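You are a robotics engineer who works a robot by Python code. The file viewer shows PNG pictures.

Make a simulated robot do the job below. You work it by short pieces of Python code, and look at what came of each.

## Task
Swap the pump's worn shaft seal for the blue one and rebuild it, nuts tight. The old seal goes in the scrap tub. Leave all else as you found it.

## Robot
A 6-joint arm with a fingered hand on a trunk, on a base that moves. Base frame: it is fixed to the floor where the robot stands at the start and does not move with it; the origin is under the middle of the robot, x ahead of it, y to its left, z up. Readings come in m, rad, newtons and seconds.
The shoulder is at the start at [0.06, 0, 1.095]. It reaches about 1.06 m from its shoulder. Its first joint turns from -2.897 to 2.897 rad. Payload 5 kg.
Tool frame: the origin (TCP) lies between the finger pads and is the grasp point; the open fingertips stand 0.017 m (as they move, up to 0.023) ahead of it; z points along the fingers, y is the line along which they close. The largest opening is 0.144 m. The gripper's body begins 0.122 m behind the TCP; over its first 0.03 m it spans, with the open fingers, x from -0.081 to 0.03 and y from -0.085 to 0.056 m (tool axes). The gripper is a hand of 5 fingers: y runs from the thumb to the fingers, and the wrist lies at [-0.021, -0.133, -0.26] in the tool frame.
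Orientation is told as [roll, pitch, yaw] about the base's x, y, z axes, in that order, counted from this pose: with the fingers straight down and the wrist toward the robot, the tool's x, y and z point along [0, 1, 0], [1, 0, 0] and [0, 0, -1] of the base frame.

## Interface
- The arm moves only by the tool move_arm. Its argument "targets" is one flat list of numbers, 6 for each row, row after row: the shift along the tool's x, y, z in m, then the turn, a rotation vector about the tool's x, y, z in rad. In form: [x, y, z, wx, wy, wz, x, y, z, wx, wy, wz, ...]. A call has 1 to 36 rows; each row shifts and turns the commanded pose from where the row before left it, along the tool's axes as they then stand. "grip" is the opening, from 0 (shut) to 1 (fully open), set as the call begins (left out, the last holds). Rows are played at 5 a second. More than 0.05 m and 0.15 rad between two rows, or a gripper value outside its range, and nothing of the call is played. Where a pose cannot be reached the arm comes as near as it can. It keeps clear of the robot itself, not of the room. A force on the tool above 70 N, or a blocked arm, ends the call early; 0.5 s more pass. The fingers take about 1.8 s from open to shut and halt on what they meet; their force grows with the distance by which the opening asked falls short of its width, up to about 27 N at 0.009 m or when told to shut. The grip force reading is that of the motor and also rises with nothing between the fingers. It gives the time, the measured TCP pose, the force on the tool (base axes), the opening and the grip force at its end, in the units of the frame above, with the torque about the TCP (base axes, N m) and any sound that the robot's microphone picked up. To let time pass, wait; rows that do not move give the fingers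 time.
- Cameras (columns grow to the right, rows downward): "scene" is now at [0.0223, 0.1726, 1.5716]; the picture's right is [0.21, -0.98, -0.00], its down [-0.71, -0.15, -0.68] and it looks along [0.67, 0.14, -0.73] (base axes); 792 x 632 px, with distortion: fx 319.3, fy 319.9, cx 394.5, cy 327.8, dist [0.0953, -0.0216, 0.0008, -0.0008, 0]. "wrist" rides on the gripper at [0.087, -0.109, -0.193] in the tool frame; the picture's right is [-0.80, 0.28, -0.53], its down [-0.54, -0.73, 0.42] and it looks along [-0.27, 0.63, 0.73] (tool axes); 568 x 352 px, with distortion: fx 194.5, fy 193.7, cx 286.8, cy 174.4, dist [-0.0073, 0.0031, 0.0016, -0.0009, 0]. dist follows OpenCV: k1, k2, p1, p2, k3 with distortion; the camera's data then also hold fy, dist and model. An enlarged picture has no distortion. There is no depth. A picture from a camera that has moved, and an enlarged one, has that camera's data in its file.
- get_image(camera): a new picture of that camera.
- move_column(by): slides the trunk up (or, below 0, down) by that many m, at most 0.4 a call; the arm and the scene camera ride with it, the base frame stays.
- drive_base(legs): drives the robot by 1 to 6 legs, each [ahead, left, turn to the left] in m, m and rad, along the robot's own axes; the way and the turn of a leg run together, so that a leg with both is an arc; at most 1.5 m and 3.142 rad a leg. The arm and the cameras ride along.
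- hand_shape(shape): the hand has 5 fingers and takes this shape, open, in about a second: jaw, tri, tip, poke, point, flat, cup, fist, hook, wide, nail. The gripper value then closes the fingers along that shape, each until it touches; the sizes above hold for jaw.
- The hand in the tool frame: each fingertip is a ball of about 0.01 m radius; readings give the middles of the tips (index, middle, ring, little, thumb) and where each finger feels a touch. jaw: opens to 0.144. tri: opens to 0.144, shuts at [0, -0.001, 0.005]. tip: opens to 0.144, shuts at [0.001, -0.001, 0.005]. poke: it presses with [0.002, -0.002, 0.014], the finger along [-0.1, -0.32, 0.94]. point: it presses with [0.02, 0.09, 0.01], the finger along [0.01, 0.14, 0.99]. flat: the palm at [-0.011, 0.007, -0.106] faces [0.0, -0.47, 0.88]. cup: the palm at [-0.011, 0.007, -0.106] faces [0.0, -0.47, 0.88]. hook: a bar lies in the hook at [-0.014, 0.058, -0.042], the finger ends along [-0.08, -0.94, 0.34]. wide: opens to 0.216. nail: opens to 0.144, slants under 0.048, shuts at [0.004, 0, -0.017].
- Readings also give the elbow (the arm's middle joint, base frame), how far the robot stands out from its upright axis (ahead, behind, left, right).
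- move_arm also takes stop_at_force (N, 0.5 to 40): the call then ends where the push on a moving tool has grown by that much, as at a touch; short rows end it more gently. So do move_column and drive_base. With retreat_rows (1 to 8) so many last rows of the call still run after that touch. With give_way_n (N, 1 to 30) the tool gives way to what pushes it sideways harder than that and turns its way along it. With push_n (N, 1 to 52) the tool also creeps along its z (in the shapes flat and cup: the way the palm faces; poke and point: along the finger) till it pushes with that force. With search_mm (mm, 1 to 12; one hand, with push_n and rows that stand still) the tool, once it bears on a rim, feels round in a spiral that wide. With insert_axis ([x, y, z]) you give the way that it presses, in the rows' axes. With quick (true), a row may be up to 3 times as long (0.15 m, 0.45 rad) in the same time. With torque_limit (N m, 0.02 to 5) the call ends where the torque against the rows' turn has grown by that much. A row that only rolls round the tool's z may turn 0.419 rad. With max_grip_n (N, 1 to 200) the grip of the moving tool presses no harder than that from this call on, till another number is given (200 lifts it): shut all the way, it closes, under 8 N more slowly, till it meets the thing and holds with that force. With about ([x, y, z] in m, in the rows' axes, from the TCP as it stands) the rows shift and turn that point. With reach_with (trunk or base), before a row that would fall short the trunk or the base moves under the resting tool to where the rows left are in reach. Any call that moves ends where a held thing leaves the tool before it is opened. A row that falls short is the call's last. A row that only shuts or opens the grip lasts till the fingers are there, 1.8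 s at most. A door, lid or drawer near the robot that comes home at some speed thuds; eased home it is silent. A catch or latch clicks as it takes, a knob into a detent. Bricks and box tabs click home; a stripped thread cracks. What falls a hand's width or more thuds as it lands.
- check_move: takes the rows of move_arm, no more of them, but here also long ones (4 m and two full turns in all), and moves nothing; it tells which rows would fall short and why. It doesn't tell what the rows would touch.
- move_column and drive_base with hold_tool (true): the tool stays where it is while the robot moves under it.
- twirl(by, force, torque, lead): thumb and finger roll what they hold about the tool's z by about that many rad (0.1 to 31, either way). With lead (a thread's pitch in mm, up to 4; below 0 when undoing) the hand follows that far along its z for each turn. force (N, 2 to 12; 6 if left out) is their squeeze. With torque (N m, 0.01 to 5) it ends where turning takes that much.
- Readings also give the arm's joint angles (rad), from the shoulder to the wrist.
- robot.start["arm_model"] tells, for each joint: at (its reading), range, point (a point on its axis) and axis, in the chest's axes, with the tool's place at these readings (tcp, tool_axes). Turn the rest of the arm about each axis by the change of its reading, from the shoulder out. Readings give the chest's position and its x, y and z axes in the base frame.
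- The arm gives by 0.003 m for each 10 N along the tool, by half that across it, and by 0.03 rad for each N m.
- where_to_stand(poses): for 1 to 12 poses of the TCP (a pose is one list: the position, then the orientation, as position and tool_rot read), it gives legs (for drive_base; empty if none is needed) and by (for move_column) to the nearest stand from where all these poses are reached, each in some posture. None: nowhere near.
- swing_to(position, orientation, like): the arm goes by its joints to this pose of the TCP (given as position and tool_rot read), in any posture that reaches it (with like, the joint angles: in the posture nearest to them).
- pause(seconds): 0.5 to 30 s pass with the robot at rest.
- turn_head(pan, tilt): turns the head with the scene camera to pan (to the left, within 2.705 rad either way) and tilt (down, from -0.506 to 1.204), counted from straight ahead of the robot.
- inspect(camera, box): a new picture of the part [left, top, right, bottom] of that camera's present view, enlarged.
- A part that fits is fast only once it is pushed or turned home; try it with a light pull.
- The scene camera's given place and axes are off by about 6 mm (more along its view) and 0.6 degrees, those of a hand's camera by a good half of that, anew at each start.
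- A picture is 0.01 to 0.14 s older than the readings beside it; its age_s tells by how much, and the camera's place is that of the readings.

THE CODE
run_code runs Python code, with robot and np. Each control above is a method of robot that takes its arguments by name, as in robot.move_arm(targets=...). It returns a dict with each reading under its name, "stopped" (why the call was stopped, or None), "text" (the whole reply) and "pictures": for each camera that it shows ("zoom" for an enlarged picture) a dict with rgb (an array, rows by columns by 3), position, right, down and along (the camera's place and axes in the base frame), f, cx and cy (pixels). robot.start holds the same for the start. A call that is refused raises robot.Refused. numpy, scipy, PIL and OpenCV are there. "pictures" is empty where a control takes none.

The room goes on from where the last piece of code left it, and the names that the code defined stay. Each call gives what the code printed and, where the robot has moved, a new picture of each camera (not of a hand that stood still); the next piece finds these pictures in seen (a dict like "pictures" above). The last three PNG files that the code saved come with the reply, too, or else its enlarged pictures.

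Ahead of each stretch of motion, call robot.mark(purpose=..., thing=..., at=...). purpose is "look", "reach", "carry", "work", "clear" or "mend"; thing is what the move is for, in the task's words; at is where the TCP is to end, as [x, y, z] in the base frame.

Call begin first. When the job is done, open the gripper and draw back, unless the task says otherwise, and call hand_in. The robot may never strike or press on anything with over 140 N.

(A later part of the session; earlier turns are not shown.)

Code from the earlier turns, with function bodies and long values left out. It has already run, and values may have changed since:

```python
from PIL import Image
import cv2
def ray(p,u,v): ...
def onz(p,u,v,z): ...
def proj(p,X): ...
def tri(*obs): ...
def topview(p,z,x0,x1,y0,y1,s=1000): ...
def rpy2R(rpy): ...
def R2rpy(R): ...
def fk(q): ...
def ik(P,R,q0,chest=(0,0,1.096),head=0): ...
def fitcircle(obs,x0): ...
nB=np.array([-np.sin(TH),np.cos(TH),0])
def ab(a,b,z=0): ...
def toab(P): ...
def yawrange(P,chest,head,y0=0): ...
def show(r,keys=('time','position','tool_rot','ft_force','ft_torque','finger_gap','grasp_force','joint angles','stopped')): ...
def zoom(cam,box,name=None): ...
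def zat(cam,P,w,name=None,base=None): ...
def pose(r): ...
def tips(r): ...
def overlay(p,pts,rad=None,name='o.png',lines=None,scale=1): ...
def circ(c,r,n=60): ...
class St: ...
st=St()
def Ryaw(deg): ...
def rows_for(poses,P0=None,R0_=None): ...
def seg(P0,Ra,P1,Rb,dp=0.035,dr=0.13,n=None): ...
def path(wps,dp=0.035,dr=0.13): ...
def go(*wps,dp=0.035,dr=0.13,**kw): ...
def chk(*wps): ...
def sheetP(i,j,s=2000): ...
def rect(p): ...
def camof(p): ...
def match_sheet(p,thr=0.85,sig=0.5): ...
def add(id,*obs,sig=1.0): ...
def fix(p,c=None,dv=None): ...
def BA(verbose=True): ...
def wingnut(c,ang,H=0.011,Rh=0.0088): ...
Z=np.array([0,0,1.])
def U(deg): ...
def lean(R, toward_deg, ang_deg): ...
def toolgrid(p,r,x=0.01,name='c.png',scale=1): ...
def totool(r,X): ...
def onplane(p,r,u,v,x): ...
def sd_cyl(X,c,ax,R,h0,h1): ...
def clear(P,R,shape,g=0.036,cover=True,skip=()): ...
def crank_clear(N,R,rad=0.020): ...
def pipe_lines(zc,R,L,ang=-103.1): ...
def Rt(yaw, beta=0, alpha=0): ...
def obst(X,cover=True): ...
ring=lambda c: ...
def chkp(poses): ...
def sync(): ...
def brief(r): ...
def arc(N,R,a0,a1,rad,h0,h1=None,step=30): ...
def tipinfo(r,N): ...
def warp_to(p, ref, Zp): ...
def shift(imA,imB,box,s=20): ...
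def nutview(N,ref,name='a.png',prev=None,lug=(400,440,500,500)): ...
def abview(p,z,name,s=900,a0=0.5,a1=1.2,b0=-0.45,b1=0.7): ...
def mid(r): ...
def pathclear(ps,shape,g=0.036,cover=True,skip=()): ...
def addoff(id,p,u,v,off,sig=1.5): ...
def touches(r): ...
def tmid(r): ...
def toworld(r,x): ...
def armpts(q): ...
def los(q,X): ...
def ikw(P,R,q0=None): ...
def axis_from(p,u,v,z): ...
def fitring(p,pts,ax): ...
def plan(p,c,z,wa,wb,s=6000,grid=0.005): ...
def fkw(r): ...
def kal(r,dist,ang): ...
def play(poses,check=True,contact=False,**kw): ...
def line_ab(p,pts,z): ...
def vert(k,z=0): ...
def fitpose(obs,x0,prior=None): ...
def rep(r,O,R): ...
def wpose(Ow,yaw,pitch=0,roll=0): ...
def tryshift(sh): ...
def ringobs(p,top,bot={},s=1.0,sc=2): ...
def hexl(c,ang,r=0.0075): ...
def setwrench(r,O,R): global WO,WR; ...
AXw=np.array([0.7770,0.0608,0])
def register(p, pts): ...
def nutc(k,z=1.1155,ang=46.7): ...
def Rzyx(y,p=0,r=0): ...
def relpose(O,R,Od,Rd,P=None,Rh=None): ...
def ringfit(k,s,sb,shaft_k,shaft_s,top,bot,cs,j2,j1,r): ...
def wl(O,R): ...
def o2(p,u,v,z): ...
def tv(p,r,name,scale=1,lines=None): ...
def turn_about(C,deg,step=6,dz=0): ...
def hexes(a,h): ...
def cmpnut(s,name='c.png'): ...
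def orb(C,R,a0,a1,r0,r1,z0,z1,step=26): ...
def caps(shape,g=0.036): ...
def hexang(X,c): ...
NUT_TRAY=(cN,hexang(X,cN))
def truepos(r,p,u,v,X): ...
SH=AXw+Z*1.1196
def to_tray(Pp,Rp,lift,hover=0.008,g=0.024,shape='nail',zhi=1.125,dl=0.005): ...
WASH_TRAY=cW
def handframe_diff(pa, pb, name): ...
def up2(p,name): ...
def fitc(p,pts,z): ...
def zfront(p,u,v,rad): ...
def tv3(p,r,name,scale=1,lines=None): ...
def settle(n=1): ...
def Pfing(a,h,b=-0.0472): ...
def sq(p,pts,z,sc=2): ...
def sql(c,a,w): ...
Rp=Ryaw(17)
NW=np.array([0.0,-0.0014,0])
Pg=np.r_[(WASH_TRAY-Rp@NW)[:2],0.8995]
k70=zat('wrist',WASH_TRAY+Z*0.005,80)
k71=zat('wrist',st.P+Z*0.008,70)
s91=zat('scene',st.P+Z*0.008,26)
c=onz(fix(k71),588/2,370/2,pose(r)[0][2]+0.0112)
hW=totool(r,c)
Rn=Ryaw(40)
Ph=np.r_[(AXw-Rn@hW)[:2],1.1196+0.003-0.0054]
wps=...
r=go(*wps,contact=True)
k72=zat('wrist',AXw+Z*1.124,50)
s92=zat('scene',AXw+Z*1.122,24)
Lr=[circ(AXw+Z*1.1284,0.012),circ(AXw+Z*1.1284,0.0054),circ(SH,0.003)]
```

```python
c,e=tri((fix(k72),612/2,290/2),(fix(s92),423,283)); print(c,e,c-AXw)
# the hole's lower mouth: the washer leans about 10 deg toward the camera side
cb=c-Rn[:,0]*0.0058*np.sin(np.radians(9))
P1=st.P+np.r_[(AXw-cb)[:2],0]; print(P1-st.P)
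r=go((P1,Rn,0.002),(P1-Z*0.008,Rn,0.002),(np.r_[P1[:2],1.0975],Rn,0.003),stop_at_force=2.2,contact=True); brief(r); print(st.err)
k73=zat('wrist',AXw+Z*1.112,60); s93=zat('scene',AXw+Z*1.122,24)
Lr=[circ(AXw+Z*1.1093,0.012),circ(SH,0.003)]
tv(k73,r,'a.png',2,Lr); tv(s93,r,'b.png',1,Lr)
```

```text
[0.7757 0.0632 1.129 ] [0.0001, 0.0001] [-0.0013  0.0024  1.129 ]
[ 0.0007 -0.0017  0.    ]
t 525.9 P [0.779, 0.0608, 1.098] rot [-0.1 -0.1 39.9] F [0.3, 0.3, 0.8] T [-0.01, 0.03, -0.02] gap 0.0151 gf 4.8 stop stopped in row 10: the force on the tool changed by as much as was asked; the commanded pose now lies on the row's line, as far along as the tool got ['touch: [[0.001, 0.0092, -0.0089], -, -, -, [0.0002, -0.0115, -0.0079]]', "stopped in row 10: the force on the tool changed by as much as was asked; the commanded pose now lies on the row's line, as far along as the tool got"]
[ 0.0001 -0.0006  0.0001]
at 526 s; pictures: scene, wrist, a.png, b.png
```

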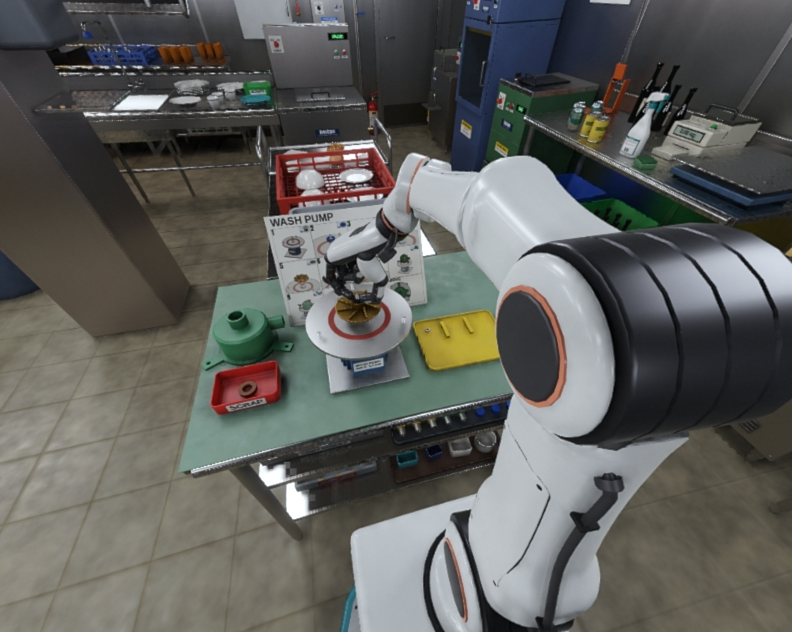

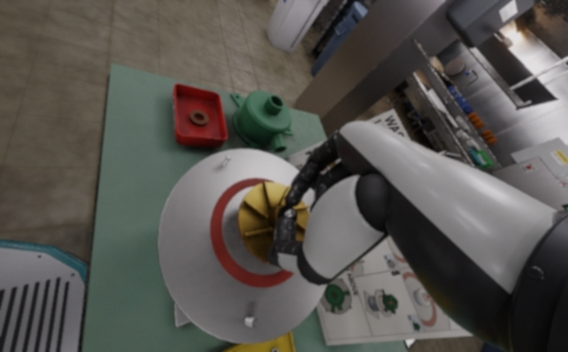

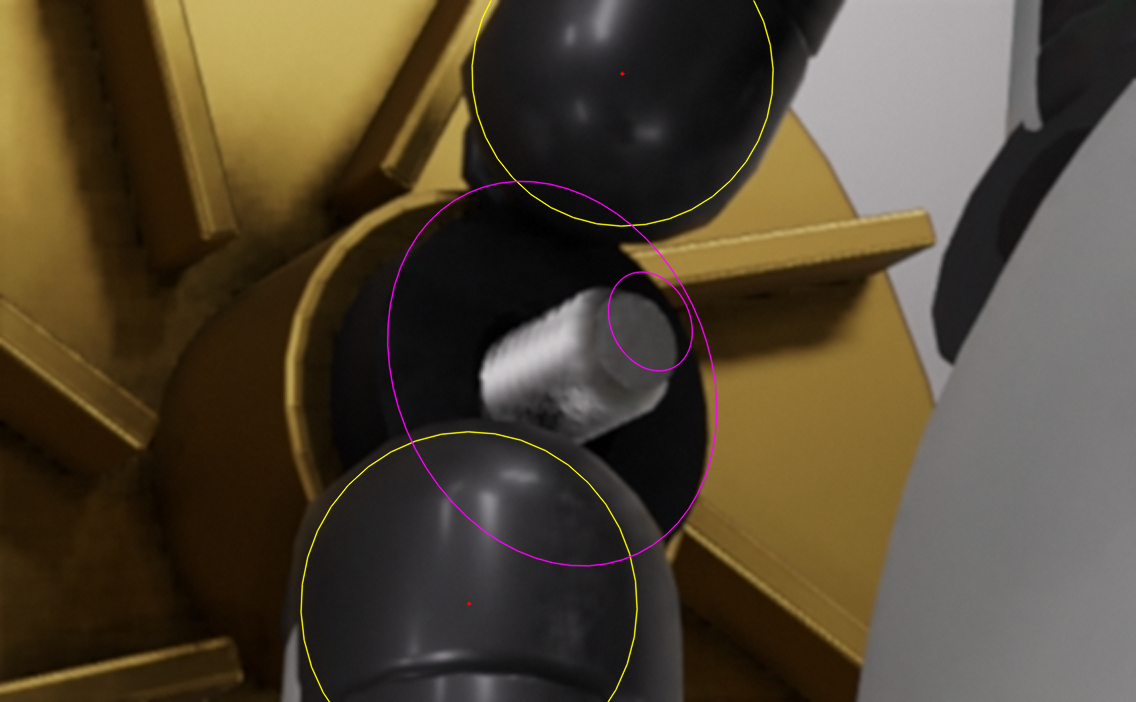

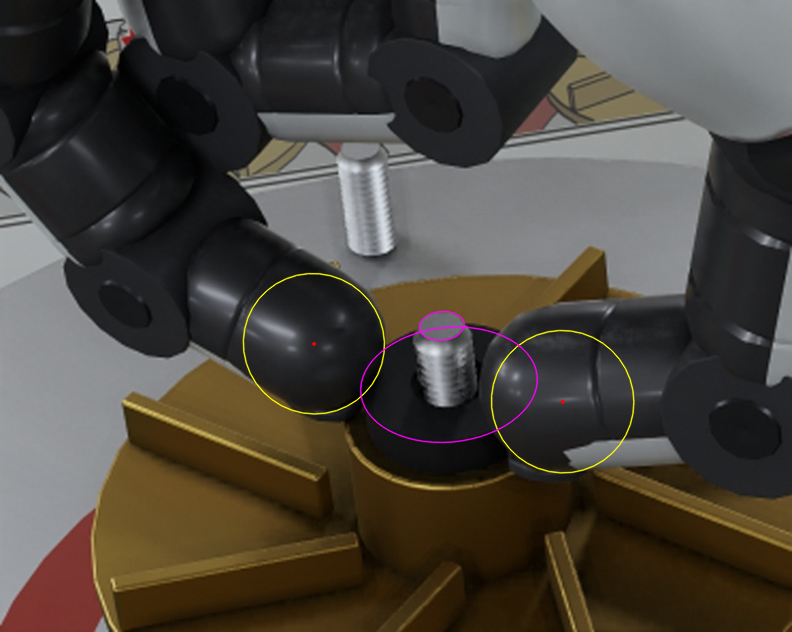

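```python
robot.mark(purpose='clear',thing='black washer',at=[float(x) for x in st.P+Z*0.03])
r=play([(st.P,st.R)]*2,grip=0.032/0.144,contact=True,check=False); brief(r)
cN,aN=NUT_TRAY; Rp=Ryaw(21.3); NN=np.array([-0.0007,-0.0013,0])
Pg=np.r_[(cN-Rp@NN)[:2],0.8992]
robot.mark(purpose='reach',thing='impeller nut',at=[float(x) for x in Pg])
r=go((st.P+Z*0.024,st.R,0.008),contact=True)
wps=[(st.P+Z*0.008-nB*0.03,Ryaw(37),0.02),(np.r_[(Pg+nB*0.03)[:2],1.125],Ryaw(23),0.035),(np.r_[(Pg+nB*0.003)[:2],1.07],Rp,0.03),(Pg+Z*0.06,Rp,0.035),(Pg+Z*0.022,Rp,0.015),(Pg+Z*0.014,Rp,0.004)]
r=go(*wps,grip=0.021/0.144,max_grip_n=6,contact=True); brief(r); print(st.err)
k74=zat('wrist',cN+Z*0.005,60); s94=zat('scene',AXw+Z*1.122,24,'c.png')
Lr=[hexl(cN,aN)]
tv(k74,r,'a.png',2,Lr)
```

```text
t 527.8 P [0.7789, 0.0609, 1.0978] rot [-0.1 -0.1 39.9] F [0.1, 0.8, 0.2] T [-0.04, 0.01, -0.03] gap 0.0319 gf 0.1 stop None ['mean force: [-0.07, 0.17, 0.23]']
t 533.2 P [0.7777, -0.1369, 0.9125] rot [-0.1  0.  21.2] F [-1.8, 0.4, -0.8] T [0.01, -0.02, -0.01] gap 0.0199 gf 0.0 stop None []
[ 0.0015 -0.0019 -0.0007]
at 533 s; pictures: scene, wrist, c.png, a.png
```

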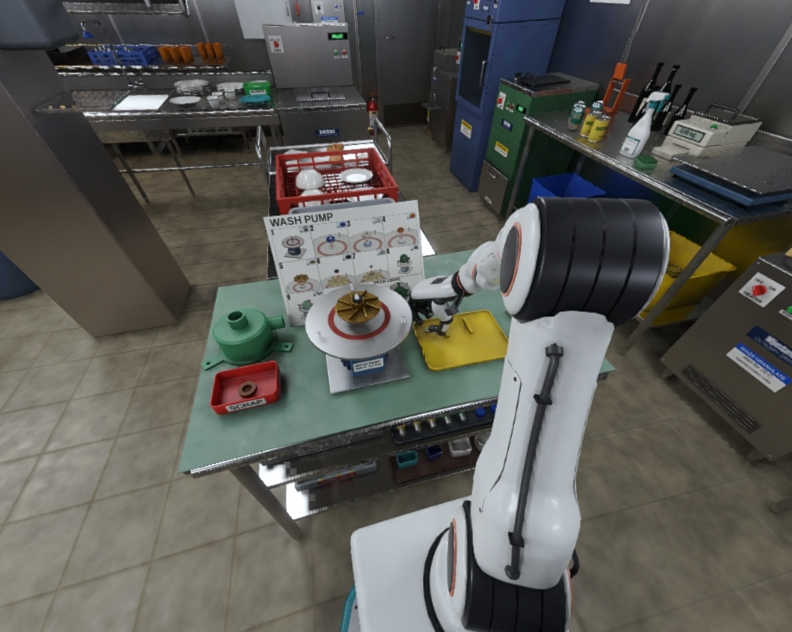

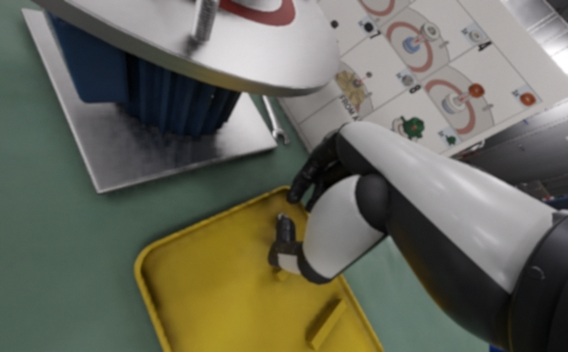

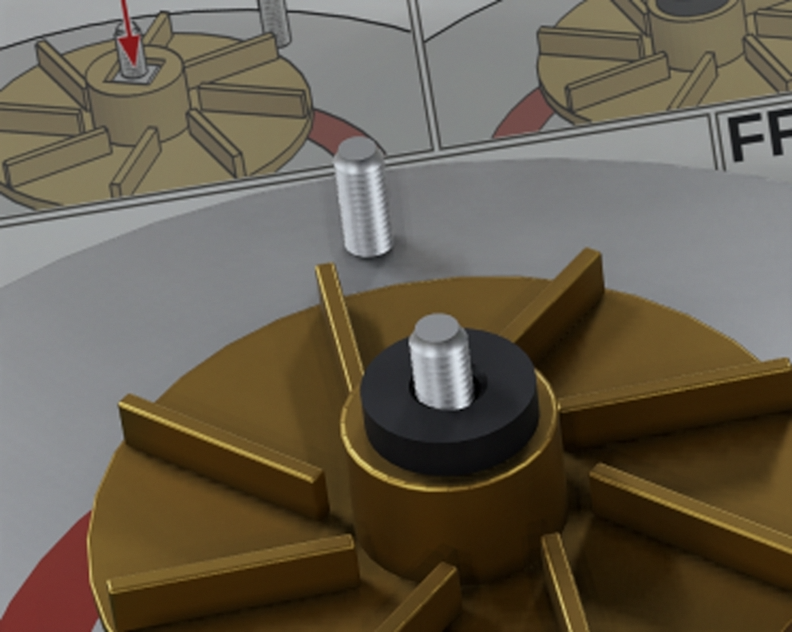

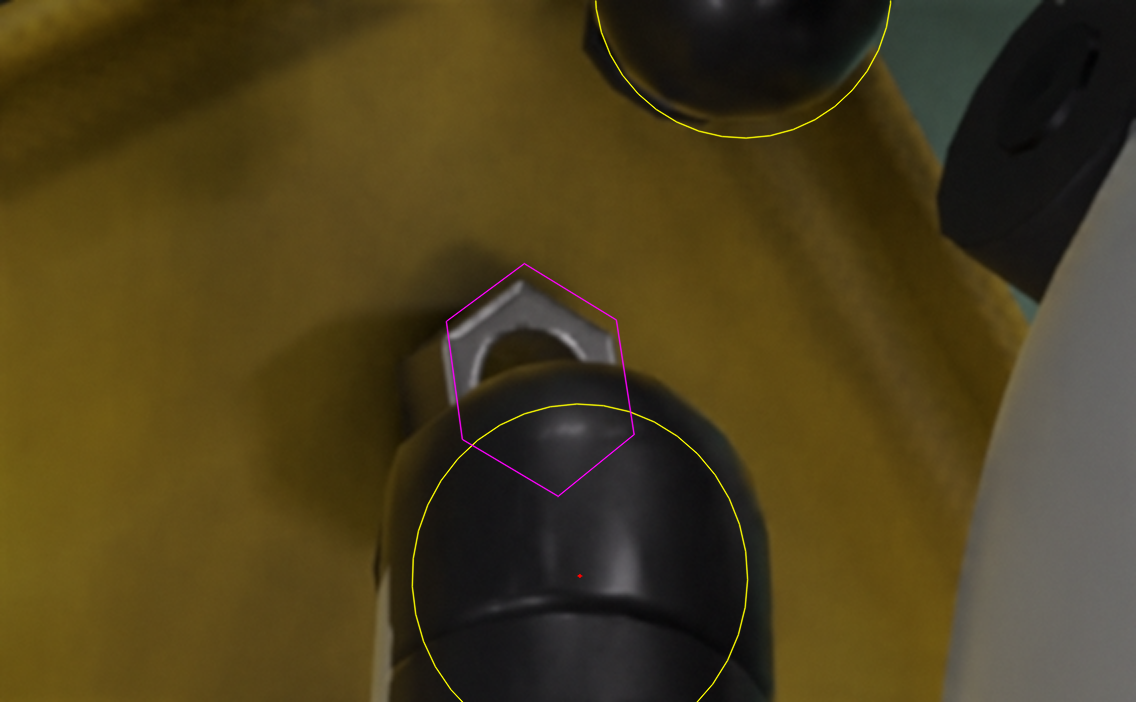

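```python
Pt=np.array([0.7752,-0.1354,0.9045])
r=go((Pt,Rp,0.004),contact=True,stop_at_force=2.5); brief(r); print(st.P,st.err)
k75=r['pictures']['wrist'] if 'wrist' in r['pictures'] else None
print(r['pictures'].keys())
cN=np.array([0.7753,-0.1361,0.9109])
pw=robot.get_image(camera='wrist')['pictures']['wrist']
k75=zat('wrist',cN,110,base=pw)
tv(k75,r,'a.png',lines=[hexl(cN,-8.7)])
```

```text
t 534.3 P [0.7761, -0.1377, 0.9052] rot [-0.1  0.  21.2] F [-0.3, -0.9, 0.2] T [0.0, -0.03, 0.02] gap 0.0199 gf 0.2 stop None []
[ 0.7752 -0.1354  0.9045] [ 0.0009 -0.0023  0.0007]
dict_keys([])
at 534 s; pictures: scene, wrist, a.png
```

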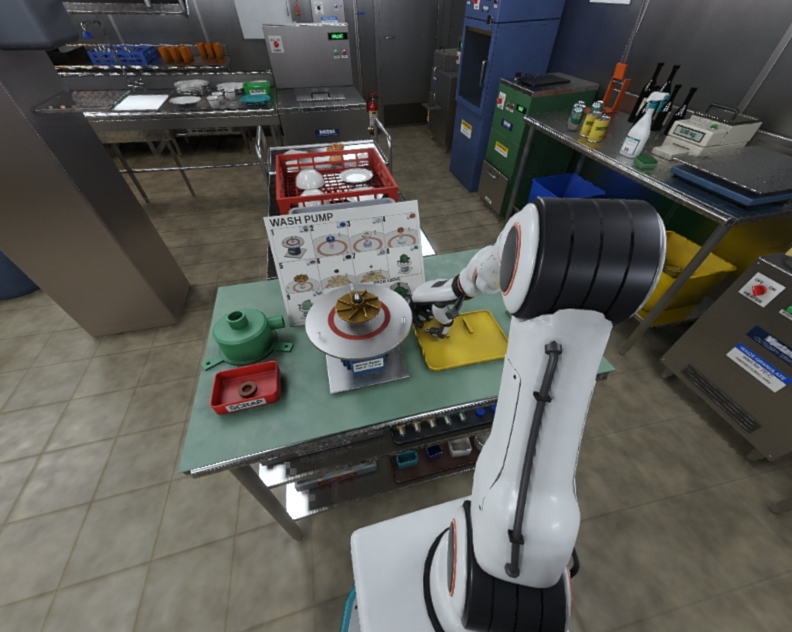

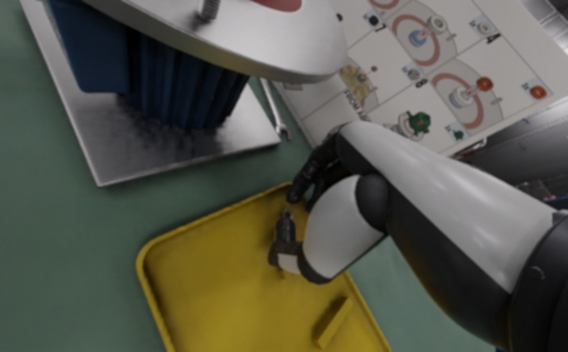

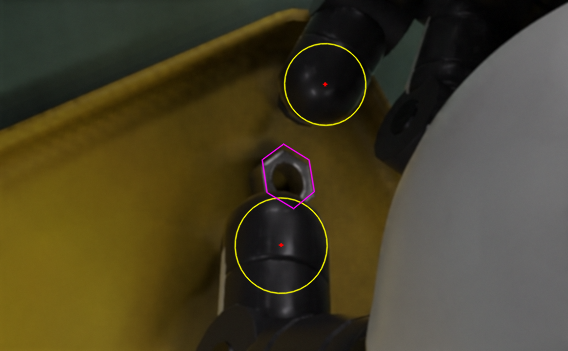

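```python
P1=st.P+np.array([-0.0010,0.0025,-0.002])
r=go((P1,Rp,0.003),(P1-Z*0.0065,Rp,0.0015),contact=True,stop_at_force=2.5); brief(r); print(st.P,st.err)
print(totool(r,cN))
k76=zat('wrist',cN,90)
tv(k76,r,'a.png',lines=[hexl(cN,-8.7)])
```

```text
t 536.0 P [0.7759, -0.1326, 0.902] rot [-0.1 -0.1 21.2] F [0.3, 0.7, 0.7] T [0.04, -0.07, 0.0] gap 0.02 gf 0.1 stop stopped in row 6: the force on the tool changed by as much as was asked; the commanded pose now lies on the row's line, as far along as the tool got ["stopped in row 6: the force on the tool changed by as much as was asked; the commanded pose now lies on the row's line, as far along as the tool got"]
[ 0.7742 -0.1329  0.902 ] [0.0017 0.0003 0.    ]
[-0.0031 -0.0018 -0.0089]
at 536 s; pictures: scene, wrist, a.png
```

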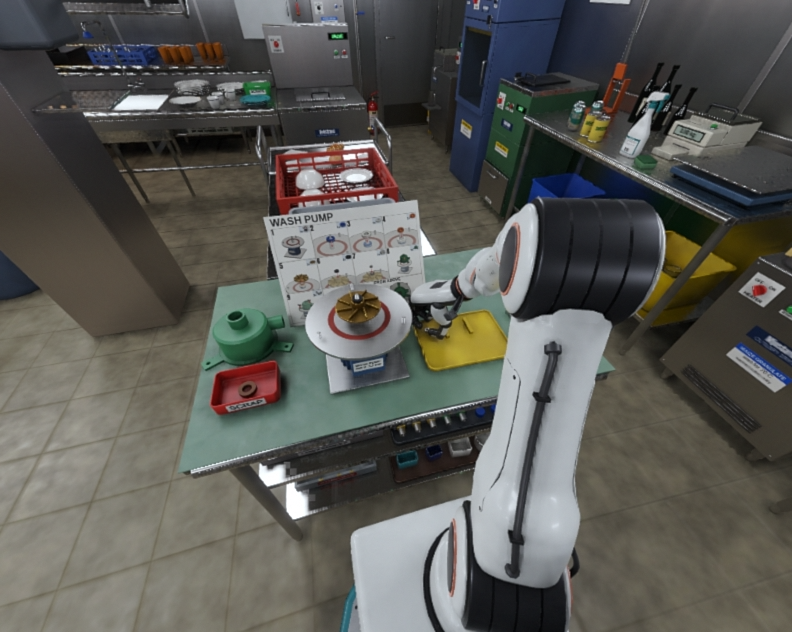

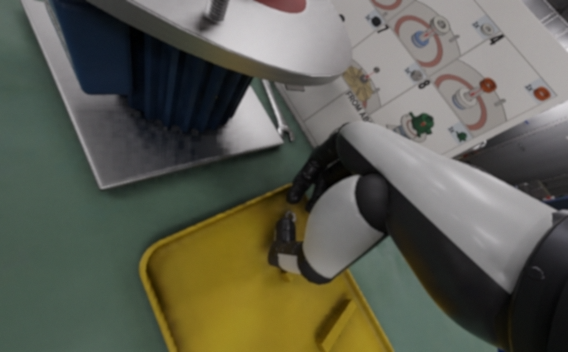

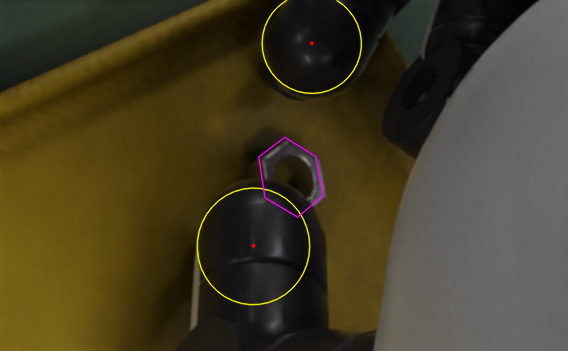

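```python
print(st.r['fingertips'])
P1=st.P+Rp@np.array([-0.0018,-0.0006,0.001])
r=go((P1,Rp,0.003),(P1-Z*0.004,Rp,0.001),contact=True,stop_at_force=3); brief(r); print(st.P,st.err)
print(totool(r,cN), r['fingertips'])
k76=zat('wrist',cN,90)
tv(k76,r,'a.png',lines=[hexl(cN,-8.7)])
```

```text
[[0.0048, 0.0212, -0.016], [-0.0126, -0.0064, -0.0676], [-0.0347, -0.0106, -0.0786], [-0.0524, -0.0119, -0.0873], [0.0039, -0.0218, -0.0174]]
t 537.0 P [0.775, -0.1345, 0.9015] rot [-0.1 -0.1 21.2] F [-0.1, 0.3, 0.6] T [-0.01, -0.03, 0.0] gap 0.0201 gf 0.0 stop stopped in row 3: the force on the tool changed by as much as was asked; the commanded pose now lies on the row's line, as far along as the tool got ["stopped in row 3: the force on the tool changed by as much as was asked; the commanded pose now lies on the row's line, as far along as the tool got"]
[ 0.7743 -0.1344  0.9012] [ 0.0007 -0.0001  0.0003]
[-0.0016 -0.0003 -0.0094] [[0.0051, 0.0203, -0.0149], [-0.0126, -0.0064, -0.0676], [-0.0347, -0.0106, -0.0786], [-0.0524, -0.0119, -0.0873], [0.0039, -0.0218, -0.0174]]
at 537 s; pictures: scene, wrist, a.png
```

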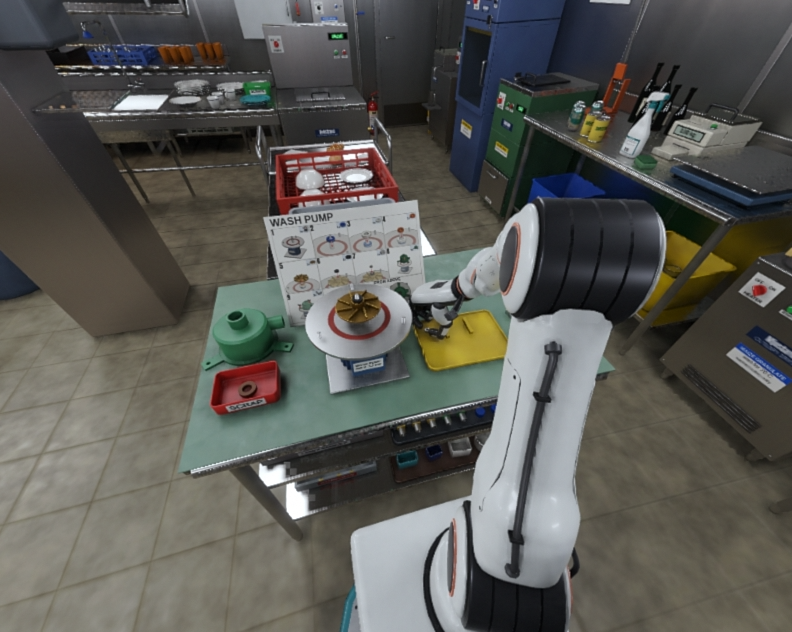

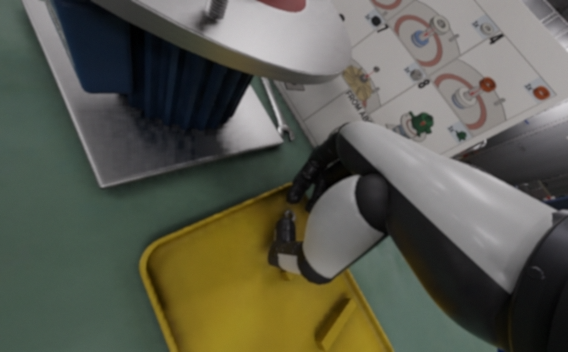

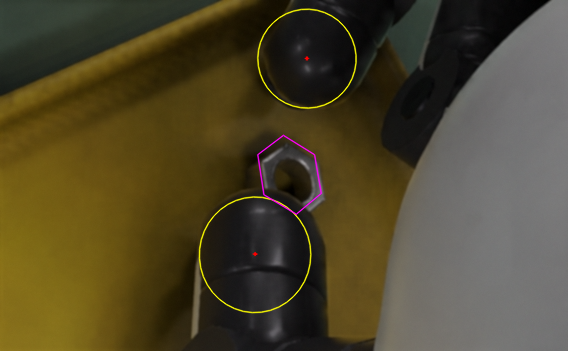

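```python
r=robot.pause(seconds=0.6); brief(r); print(r['fingertips']); st.r=r
print(r['text'])
for t in np.array(r['fingertips']): 
    X=toworld(r,t); print(np.round(toab(X),4),round(X[2],4))
k77=zat('wrist',cN,120)
tv(k77,r,'a.png',scale=2,lines=[hexl(cN,-8.7)])
s=zat('scene',cN,60,'b.png')
```

```text
t 537.6 P [0.775, -0.1345, 0.9016] rot [-0.1 -0.1 21.2] F [-0.6, 1.4, 0.4] T [0.02, -0.02, -0.01] gap 0.0201 gf 0.1 stop None ['mean force: [0.08, 0.12, 0.78]']
[[0.0051, 0.0203, -0.0149], [-0.0126, -0.0064, -0.0676], [-0.0347, -0.0106, -0.0786], [-0.0524, -0.0119, -0.0873], [0.0039, -0.0218, -0.0174]]
time: 537.6
position: [0.775, -0.1345, 0.9016]
tool_rot: [-0.001, -0.001, 0.37]
ft_force: [-0.6, 1.4, 0.4]
mean force: [0.08, 0.12, 0.78]
ft_torque: [0.02, -0.02, -0.01]
finger_gap: 0.0201
grasp_force: 0.1
shape: nail
fingertips: [[0.0051, 0.0203, -0.0149], [-0.0126, -0.0064, -0.0676], [-0.0347, -0.0106, -0.0786], [-0.0524, -0.0119, -0.0873], [0.0039, -0.0218, -0.0174]]
joint angles: [0.403, 0.372, 0.0, 1.937, 0.731, 0.792, -1.922]
elbow: [0.393, -0.0067, 1.4105]
trunk travel left (down, up): [-0.504, 0.086]
robot x, y, heading: [0.2036, 0.1058, -0.232]
stands out: [0.691, 0.319, 0.319, 0.319]
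chest position: [0.2028, 0.1057, 1.0948]
chest axes: [[0.9732, -0.23, -0.001], [0.23, 0.9732, 0.0001], [0.001, -0.0003, 1.0]]
head pan, tilt: [-0.248, 0.799]
[0.7992 0.0603] 0.9165
[0.787  0.0307] 0.9692
[0.796 0.01 ] 0.9802
[ 0.8049 -0.0053] 0.9889
[0.7651 0.0356] 0.919
at 538 s; pictures: scene, wrist, a.png, b.png
```

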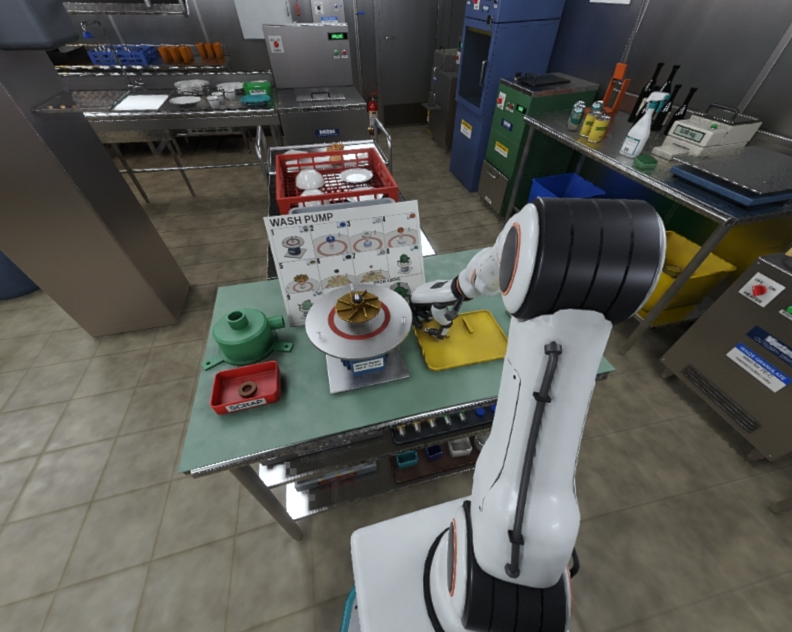

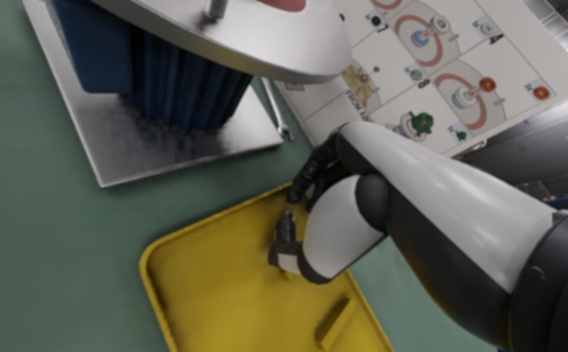

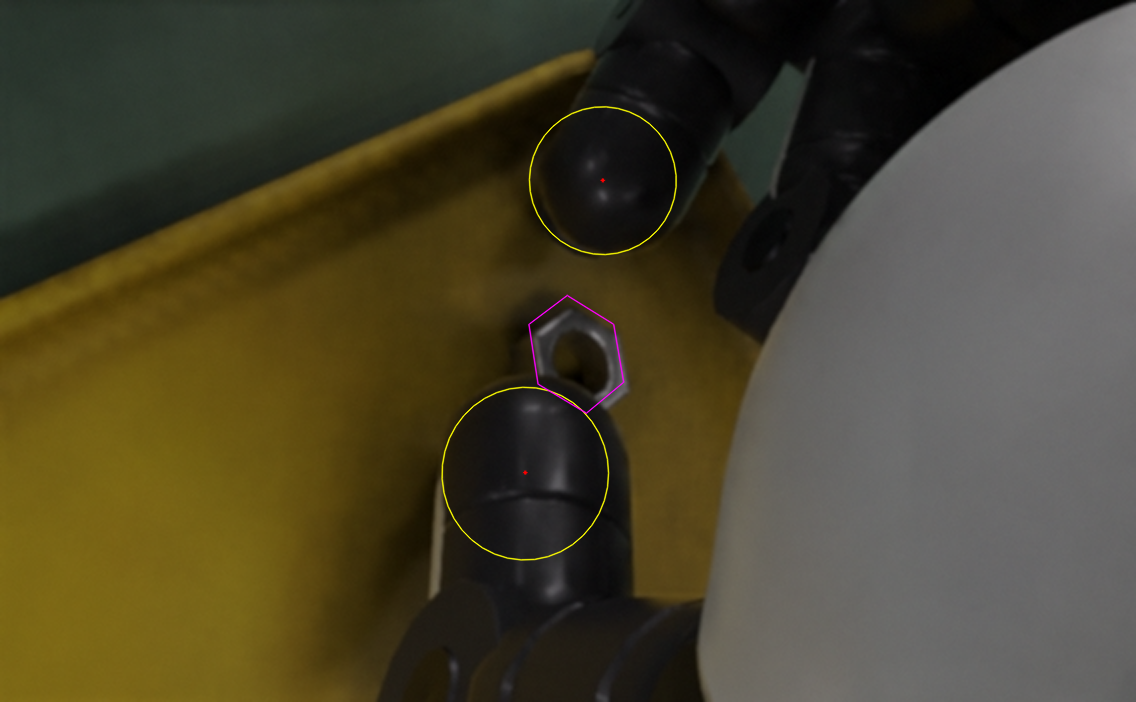

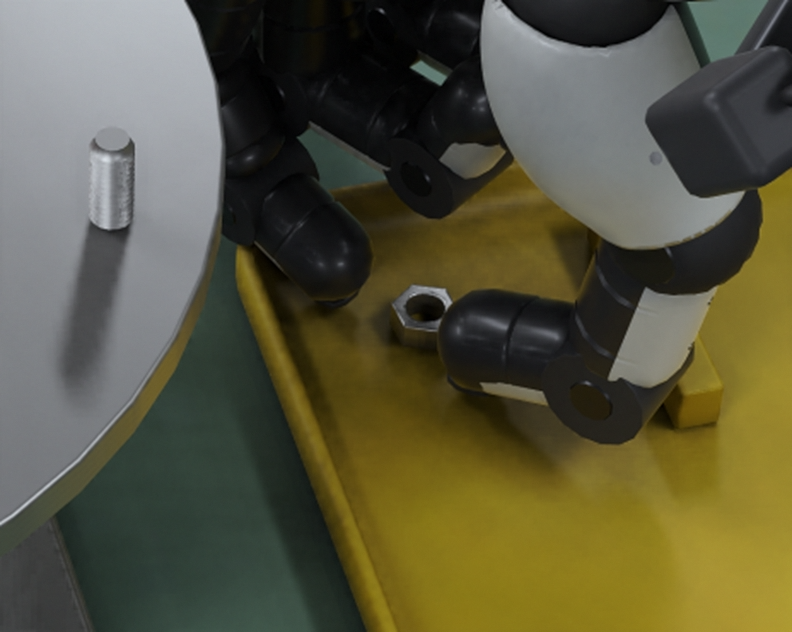

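```python
P1=st.P+Rp@np.array([-0.0003,-0.0004,0.0020])
r=go((P1,Rp,0.001),grip=0.0172/0.144,contact=True); brief(r); print(r['fingertips'],totool(r,cN))
r=play([(st.P,st.R)]*4,grip=0,max_grip_n=6,contact=True); brief(r); print(r['fingertips'],totool(r,cN))
k78=zat('wrist',cN,90)
tv(k78,r,'a.png',scale=1,lines=[hexl(cN,-8.7)])
s=zat('scene',cN,40,'b.png')
```

```text
t 538.7 P [0.7754, -0.1366, 0.9016] rot [-0.2 -0.2 21.3] F [-1.0, -0.1, 3.1] T [0.05, -0.15, 0.02] gap 0.0147 gf 0.2 stop None ['touch: [[-0.0019, 0.045, -0.0191], -, -, -, -]']
[[0.0039, 0.0181, -0.0154], [-0.0122, -0.0061, -0.0694], [-0.0347, -0.0102, -0.0805], [-0.052, -0.0123, -0.0887], [0.0029, -0.0187, -0.0176]] [ 0.0005  0.0001 -0.0093]
t 540.8 P [0.7747, -0.1355, 0.899] rot [-0.1  0.1 21.2] F [0.2, -0.1, 0.5] T [0.0, 0.02, -0.01] gap 0.0051 gf 5.6 stop None ['mean force: [-0.32, -0.29, 1.13]', 'touch: [[-0.0006, 0.0058, -0.0077], -, -, -, [-0.0018, -0.0063, -0.0077]]']
[[0.0049, 0.0131, -0.0149], [-0.0119, -0.0047, -0.0823], [-0.0352, -0.0091, -0.0921], [-0.0517, -0.0083, -0.0985], [0.0033, -0.0148, -0.0185]] [-0.0008  0.0003 -0.0119]
at 541 s; pictures: scene, wrist, a.png, b.png
```

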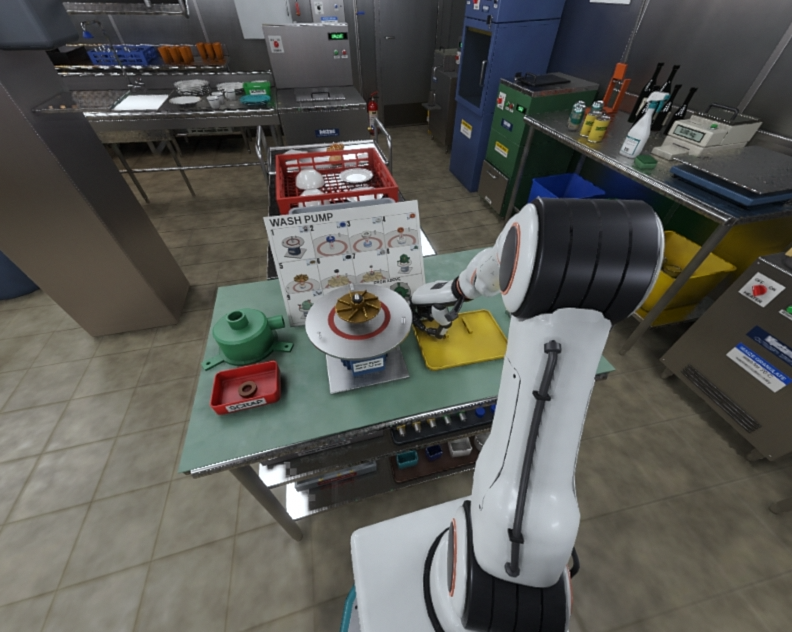

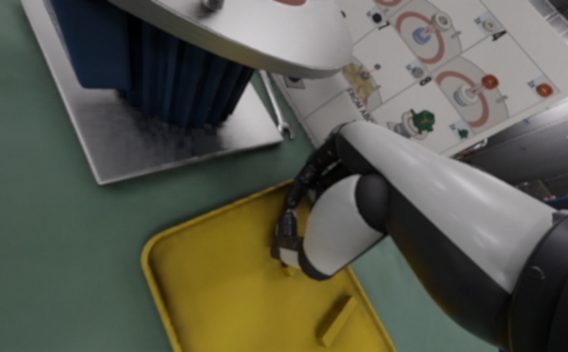

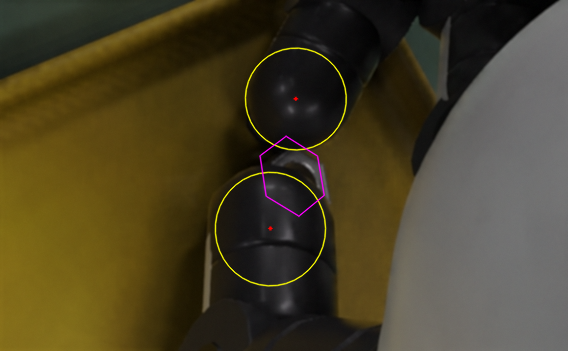

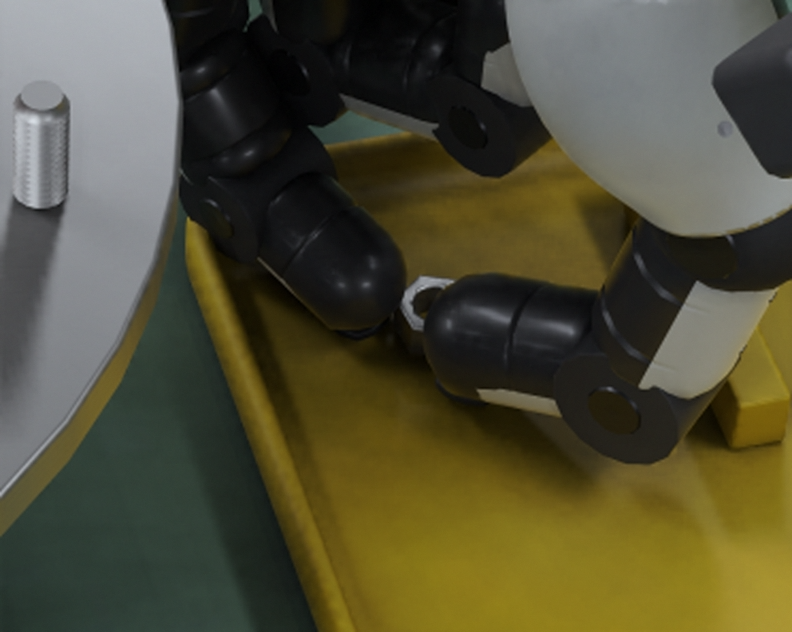

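```python
psi=48; Rn=Ryaw(psi)
cT=np.array([-0.0012,-0.0002,-0.0087])   # nut centre in the tool
Ph=np.r_[AXw[:2],0]+Z*(1.1196+0.00325+0.006)-Rn@cT
print(Ph)
robot.mark(purpose='carry',thing='impeller nut onto the shaft',at=[float(x) for x in Ph-Z*0.012])
P0=st.P.copy()
wps=[(P0+Z*0.006,Rp,0.003),(P0+Z*0.03,Rp,0.012),(P0+np.array([0,0,0.15]),Ryaw(26),0.03),(np.array([0.775,-0.105,1.125]),Ryaw(32),0.03),(np.array([0.776,-0.04,1.15]),Ryaw(40),0.03),(Ph+np.array([0,-0.012,0.02]),Rn,0.025),(Ph+Z*0.008,Rn,0.008),(Ph,Rn,0.004)]
ps=path(wps)
print(len(ps),min(clear(P,R,'nail',0.008,cover=False) for P,R in ps[6:-3]))
print([clear(P,R,'nail',0.008,cover=False) for P,R in ps])
```

```text
[0.7762 0.0618 1.1201]
26 (0.03, 'plate')
[(0.0067, 'table'), (0.0087, 'table'), (0.0107, 'table'), (0.0187, 'table'), (0.0267, 'table'), (0.0291, 'plate'), (0.03, 'plate'), (0.0333, 'plate'), (0.0377, 'plate'), (0.0456, 'plate'), (0.0538, 'plate'), (0.0677, 'plate'), (0.0861, 'plate'), (0.0896, 'plate'), (0.0975, 'plate'), (0.1059, 'plate'), (0.1034, 'plate'), (0.1009, 'plate'), (0.0985, 'plate'), (0.096, 'plate'), (0.092, 'plate'), (0.088, 'plate'), (0.084, 'plate'), (0.0814, 'plate'), (0.0787, 'plate'), (0.076, 'plate')]
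at 541 s; pictures: none, as the robot has not moved
```

```python
r=play(ps,contact=True); brief(r); print(st.P,st.err,r['fingertips'])
C=toworld(r,cT)
k79=zat('wrist',C,60)
s79=zat('scene',C,24)
overlay(fix(k79),[],0.001,'a.png',lines=[hexl(C+Z*0.00325,psi-30),circ(AXw+Z*1.1196,0.004)],scale=2)
overlay(fix(s79),[],0.001,'b.png',lines=[hexl(C+Z*0.00325,psi-30),circ(AXw+Z*1.1196,0.004)],scale=1)
```

```text
t 546.4 P [0.7774, 0.0622, 1.119] rot [-0.2  0.1 47.7] F [0.4, 0.2, 0.3] T [0.01, 0.0, 0.03] gap 0.0049 gf 5.6 stop None ['touch: [[-0.0009, 0.0061, -0.007], -, -, -, [-0.0024, -0.0073, -0.0073]]']
[0.7762 0.0618 1.1201] [ 0.0012  0.0004 -0.0011] [[0.0049, 0.0131, -0.0149], [-0.0121, -0.003, -0.0829], [-0.0348, -0.0059, -0.0933], [-0.0519, -0.0069, -0.0998], [0.0024, -0.0153, -0.0167]]
Traceback (most recent call last):
  File "code187", line 6, in <module>
    overlay(fix(k79),[],0.001,'a.png',lines=[hexl(C+Z*0.00325,psi-30),circ(AXw+Z*1.1196,0.004)],scale=2)
    ~~~~~~~^^^^^^^^^^^^^^^^^^^^^^^^^^^^^^^^^^^^^^^^^^^^^^^^^^^^^^^^^^^^^^^^^^^^^^^^^^^^^^^^^^^^^^^^^^^^^
  File "code10", line 11, in overlay
    uv=proj(p,X)[0]; cv2.circle(im,tuple(T(uv)),24,(255,0,0),-1,cv2.LINE_AA,4)
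       ~~~~^^^^^
  File "code4", line 15, in proj
    X=np.atleast_2d(X)-np.array(p['position'])
      ~~~~~~~~~~~~~~~~^~~~~~~~~~~~~~~~~~~~~~~~
ValueError: operands could not be broadcast together with shapes (1,0) (3,)
at 546 s; pictures: scene, wrist, 1127_zoom.png, 1129_zoom.png
```

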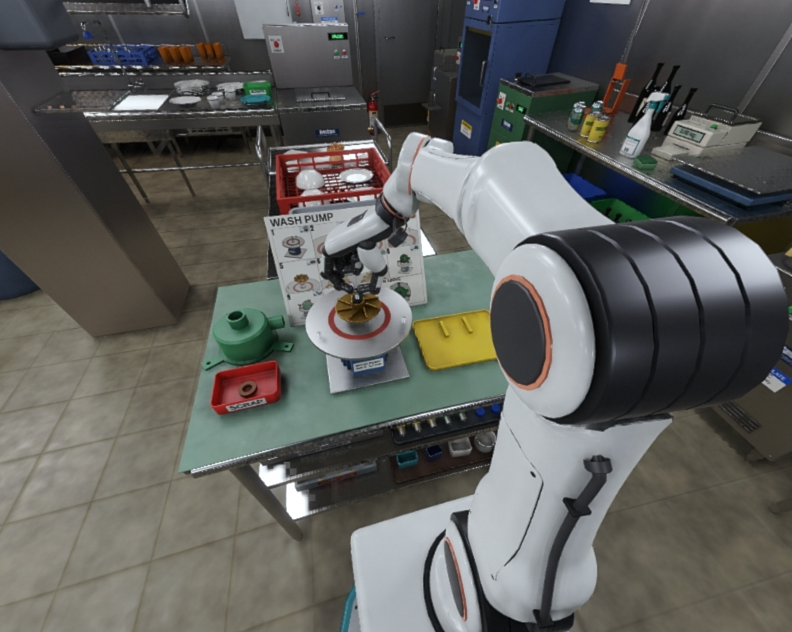

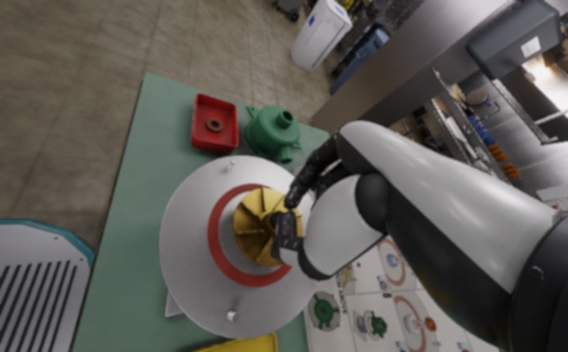

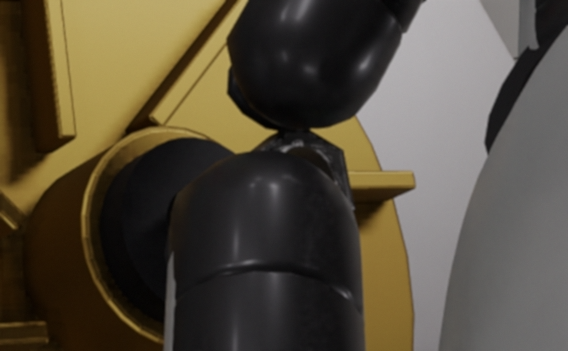

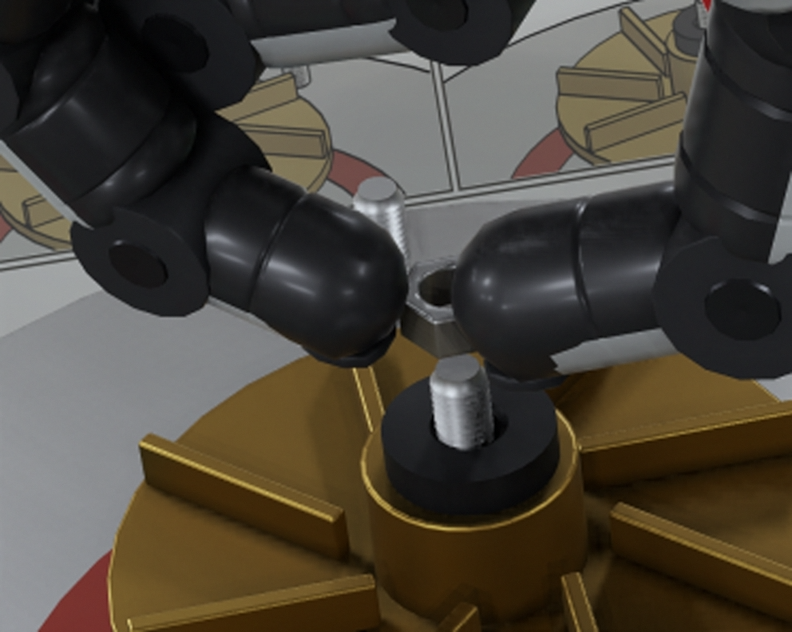

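```python
def nutlines(C,Rm,h=0.0065):
    out=[]
    top=[C+Rm@np.array([0.0075*np.cos(np.radians(60*k)),0.0075*np.sin(np.radians(60*k)),-h/2]) for k in range(7)]
    bot=[C+Rm@np.array([0.0075*np.cos(np.radians(60*k)),0.0075*np.sin(np.radians(60*k)),h/2]) for k in range(7)]
    hole=[C+Rm@np.array([0.0042*np.cos(a),0.0042*np.sin(a),-h/2]) for a in np.linspace(0,2*np.pi,25)]
    return [top,bot,hole]+[[top[k],bot[k]] for k in range(6)]
def drawl(p,lines,name,box=None,sc=3,cols=None):
    im=p['rgb'].copy()
    if box is None: box=(0,0,im.shape[1],im.shape[0])
    im=cv2.resize(im[box[1]:box[3],box[0]:box[2]],None,fx=sc,fy=sc,interpolation=cv2.INTER_CUBIC)
    raw=im.copy()
    for j,L in enumerate(lines):
        uv=(proj(p,np.array(L))-np.array(box[:2])+0.5)*sc-0.5
        cv2.polylines(im,[(uv*16).astype(np.int32)],False,(255,0,255) if cols is None else cols[j],1,cv2.LINE_AA,4)
    Image.fromarray(np.hstack([raw,im])).save(name)
Pm,Rm=pose(r)
L=nutlines(C,Rm)+[circ(AXw+Z*1.1196,0.0032),circ(AXw+Z*1.1093,0.012)]
def gam(p,g=0.6):
    q=dict(p); q['rgb']=(255*(p['rgb']/255.)**g).astype(np.uint8); return q
drawl(gam(fix(s79)),L,'b.png',(360,230,560,470),sc=3)
drawl(gam(fix(k79)),L,'a.png',(200,90,400,260),sc=3)
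```

```text
at 546 s; pictures: b.png, a.png
```

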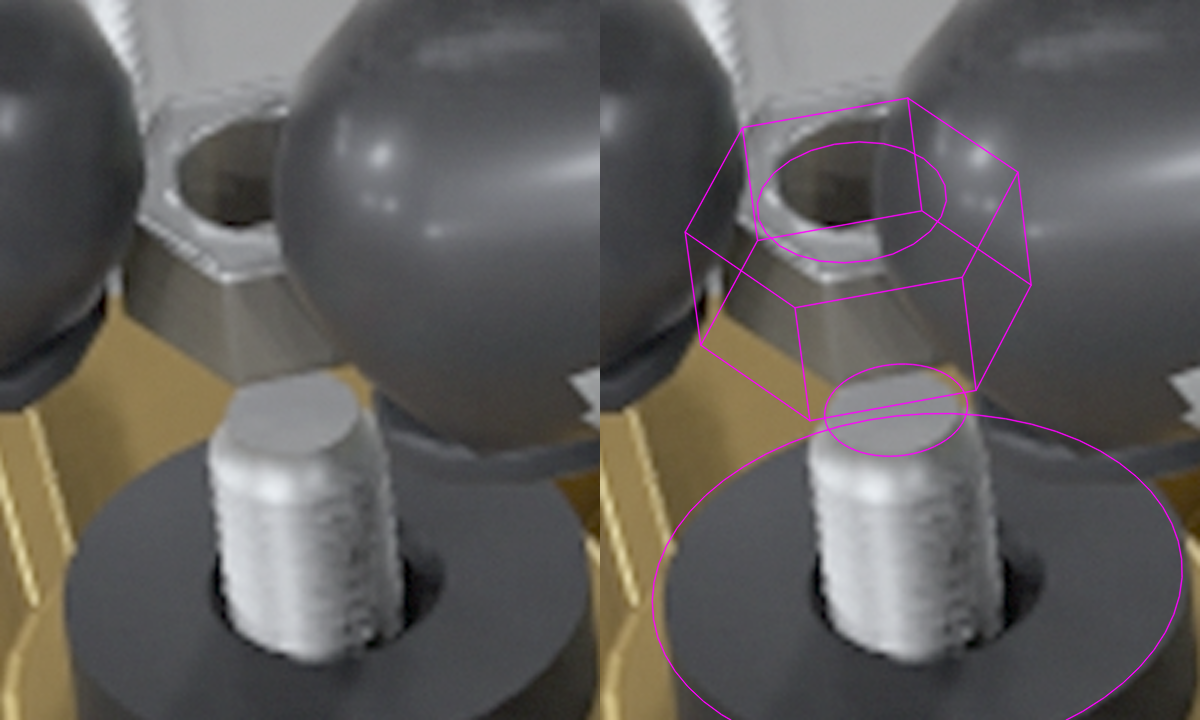

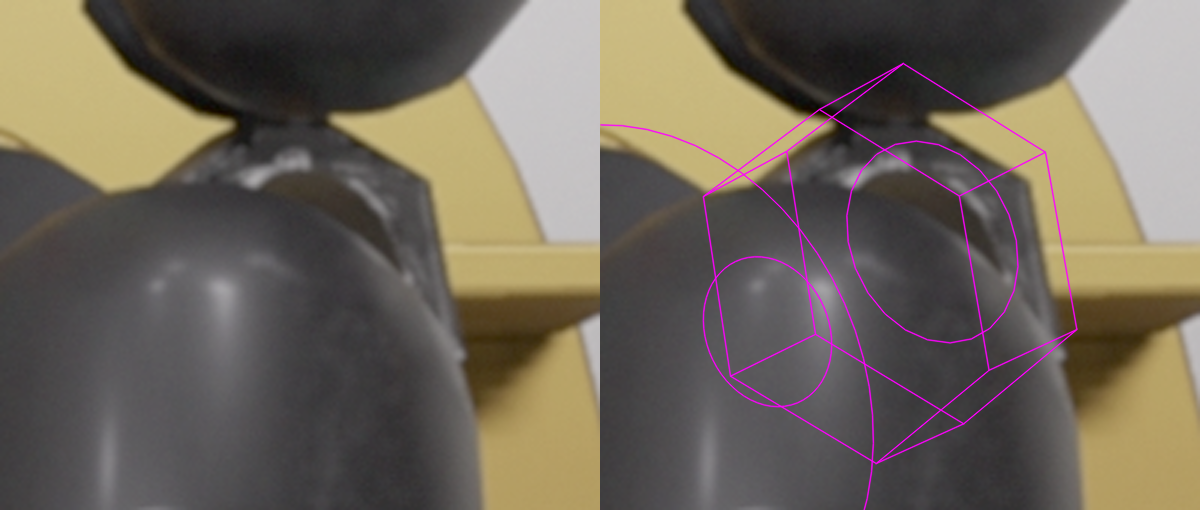

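```python
def solve_off(C,obs):
    A=[];b=[]
    for p,du,dv in obs:
        J=np.array([(proj(p,C+0.001*e)[0]-proj(p,C)[0]) for e in np.eye(3)]).T
        A.append(J); b+= [du,dv]
    A=np.vstack(A); b=np.array(b); x,res,_,_=np.linalg.lstsq(A,b,rcond=None); print('off mm',x.round(2),'res px',(A@x-b).round(1)); return x/1000
d=solve_off(C,[(fix(s79),11.3,-9.7),(fix(k79),-6,10)])
Cr=C+d; print(Cr, (Cr-AXw)[:2]*1000, totool(r,Cr))
Ls=[circ(AXw+Z*1.1033,0.0145),circ(AXw+Z*1.1093,0.012)]
drawl(gam(fix(k79)),Ls,'a.png',(0,80,300,352),sc=2)
drawl(gam(fix(s79)),Ls,'b.png',(340,330,600,580),sc=2)
```

```text
off mm [-3.32 -1.05  3.21] res px [ 3.3  2.6  2.5 -3.1]
[0.7748 0.0602 1.1309] [-2.1742 -0.578 ] [ 0.0005 -0.0032 -0.0119]
at 546 s; pictures: a.png, b.png
```

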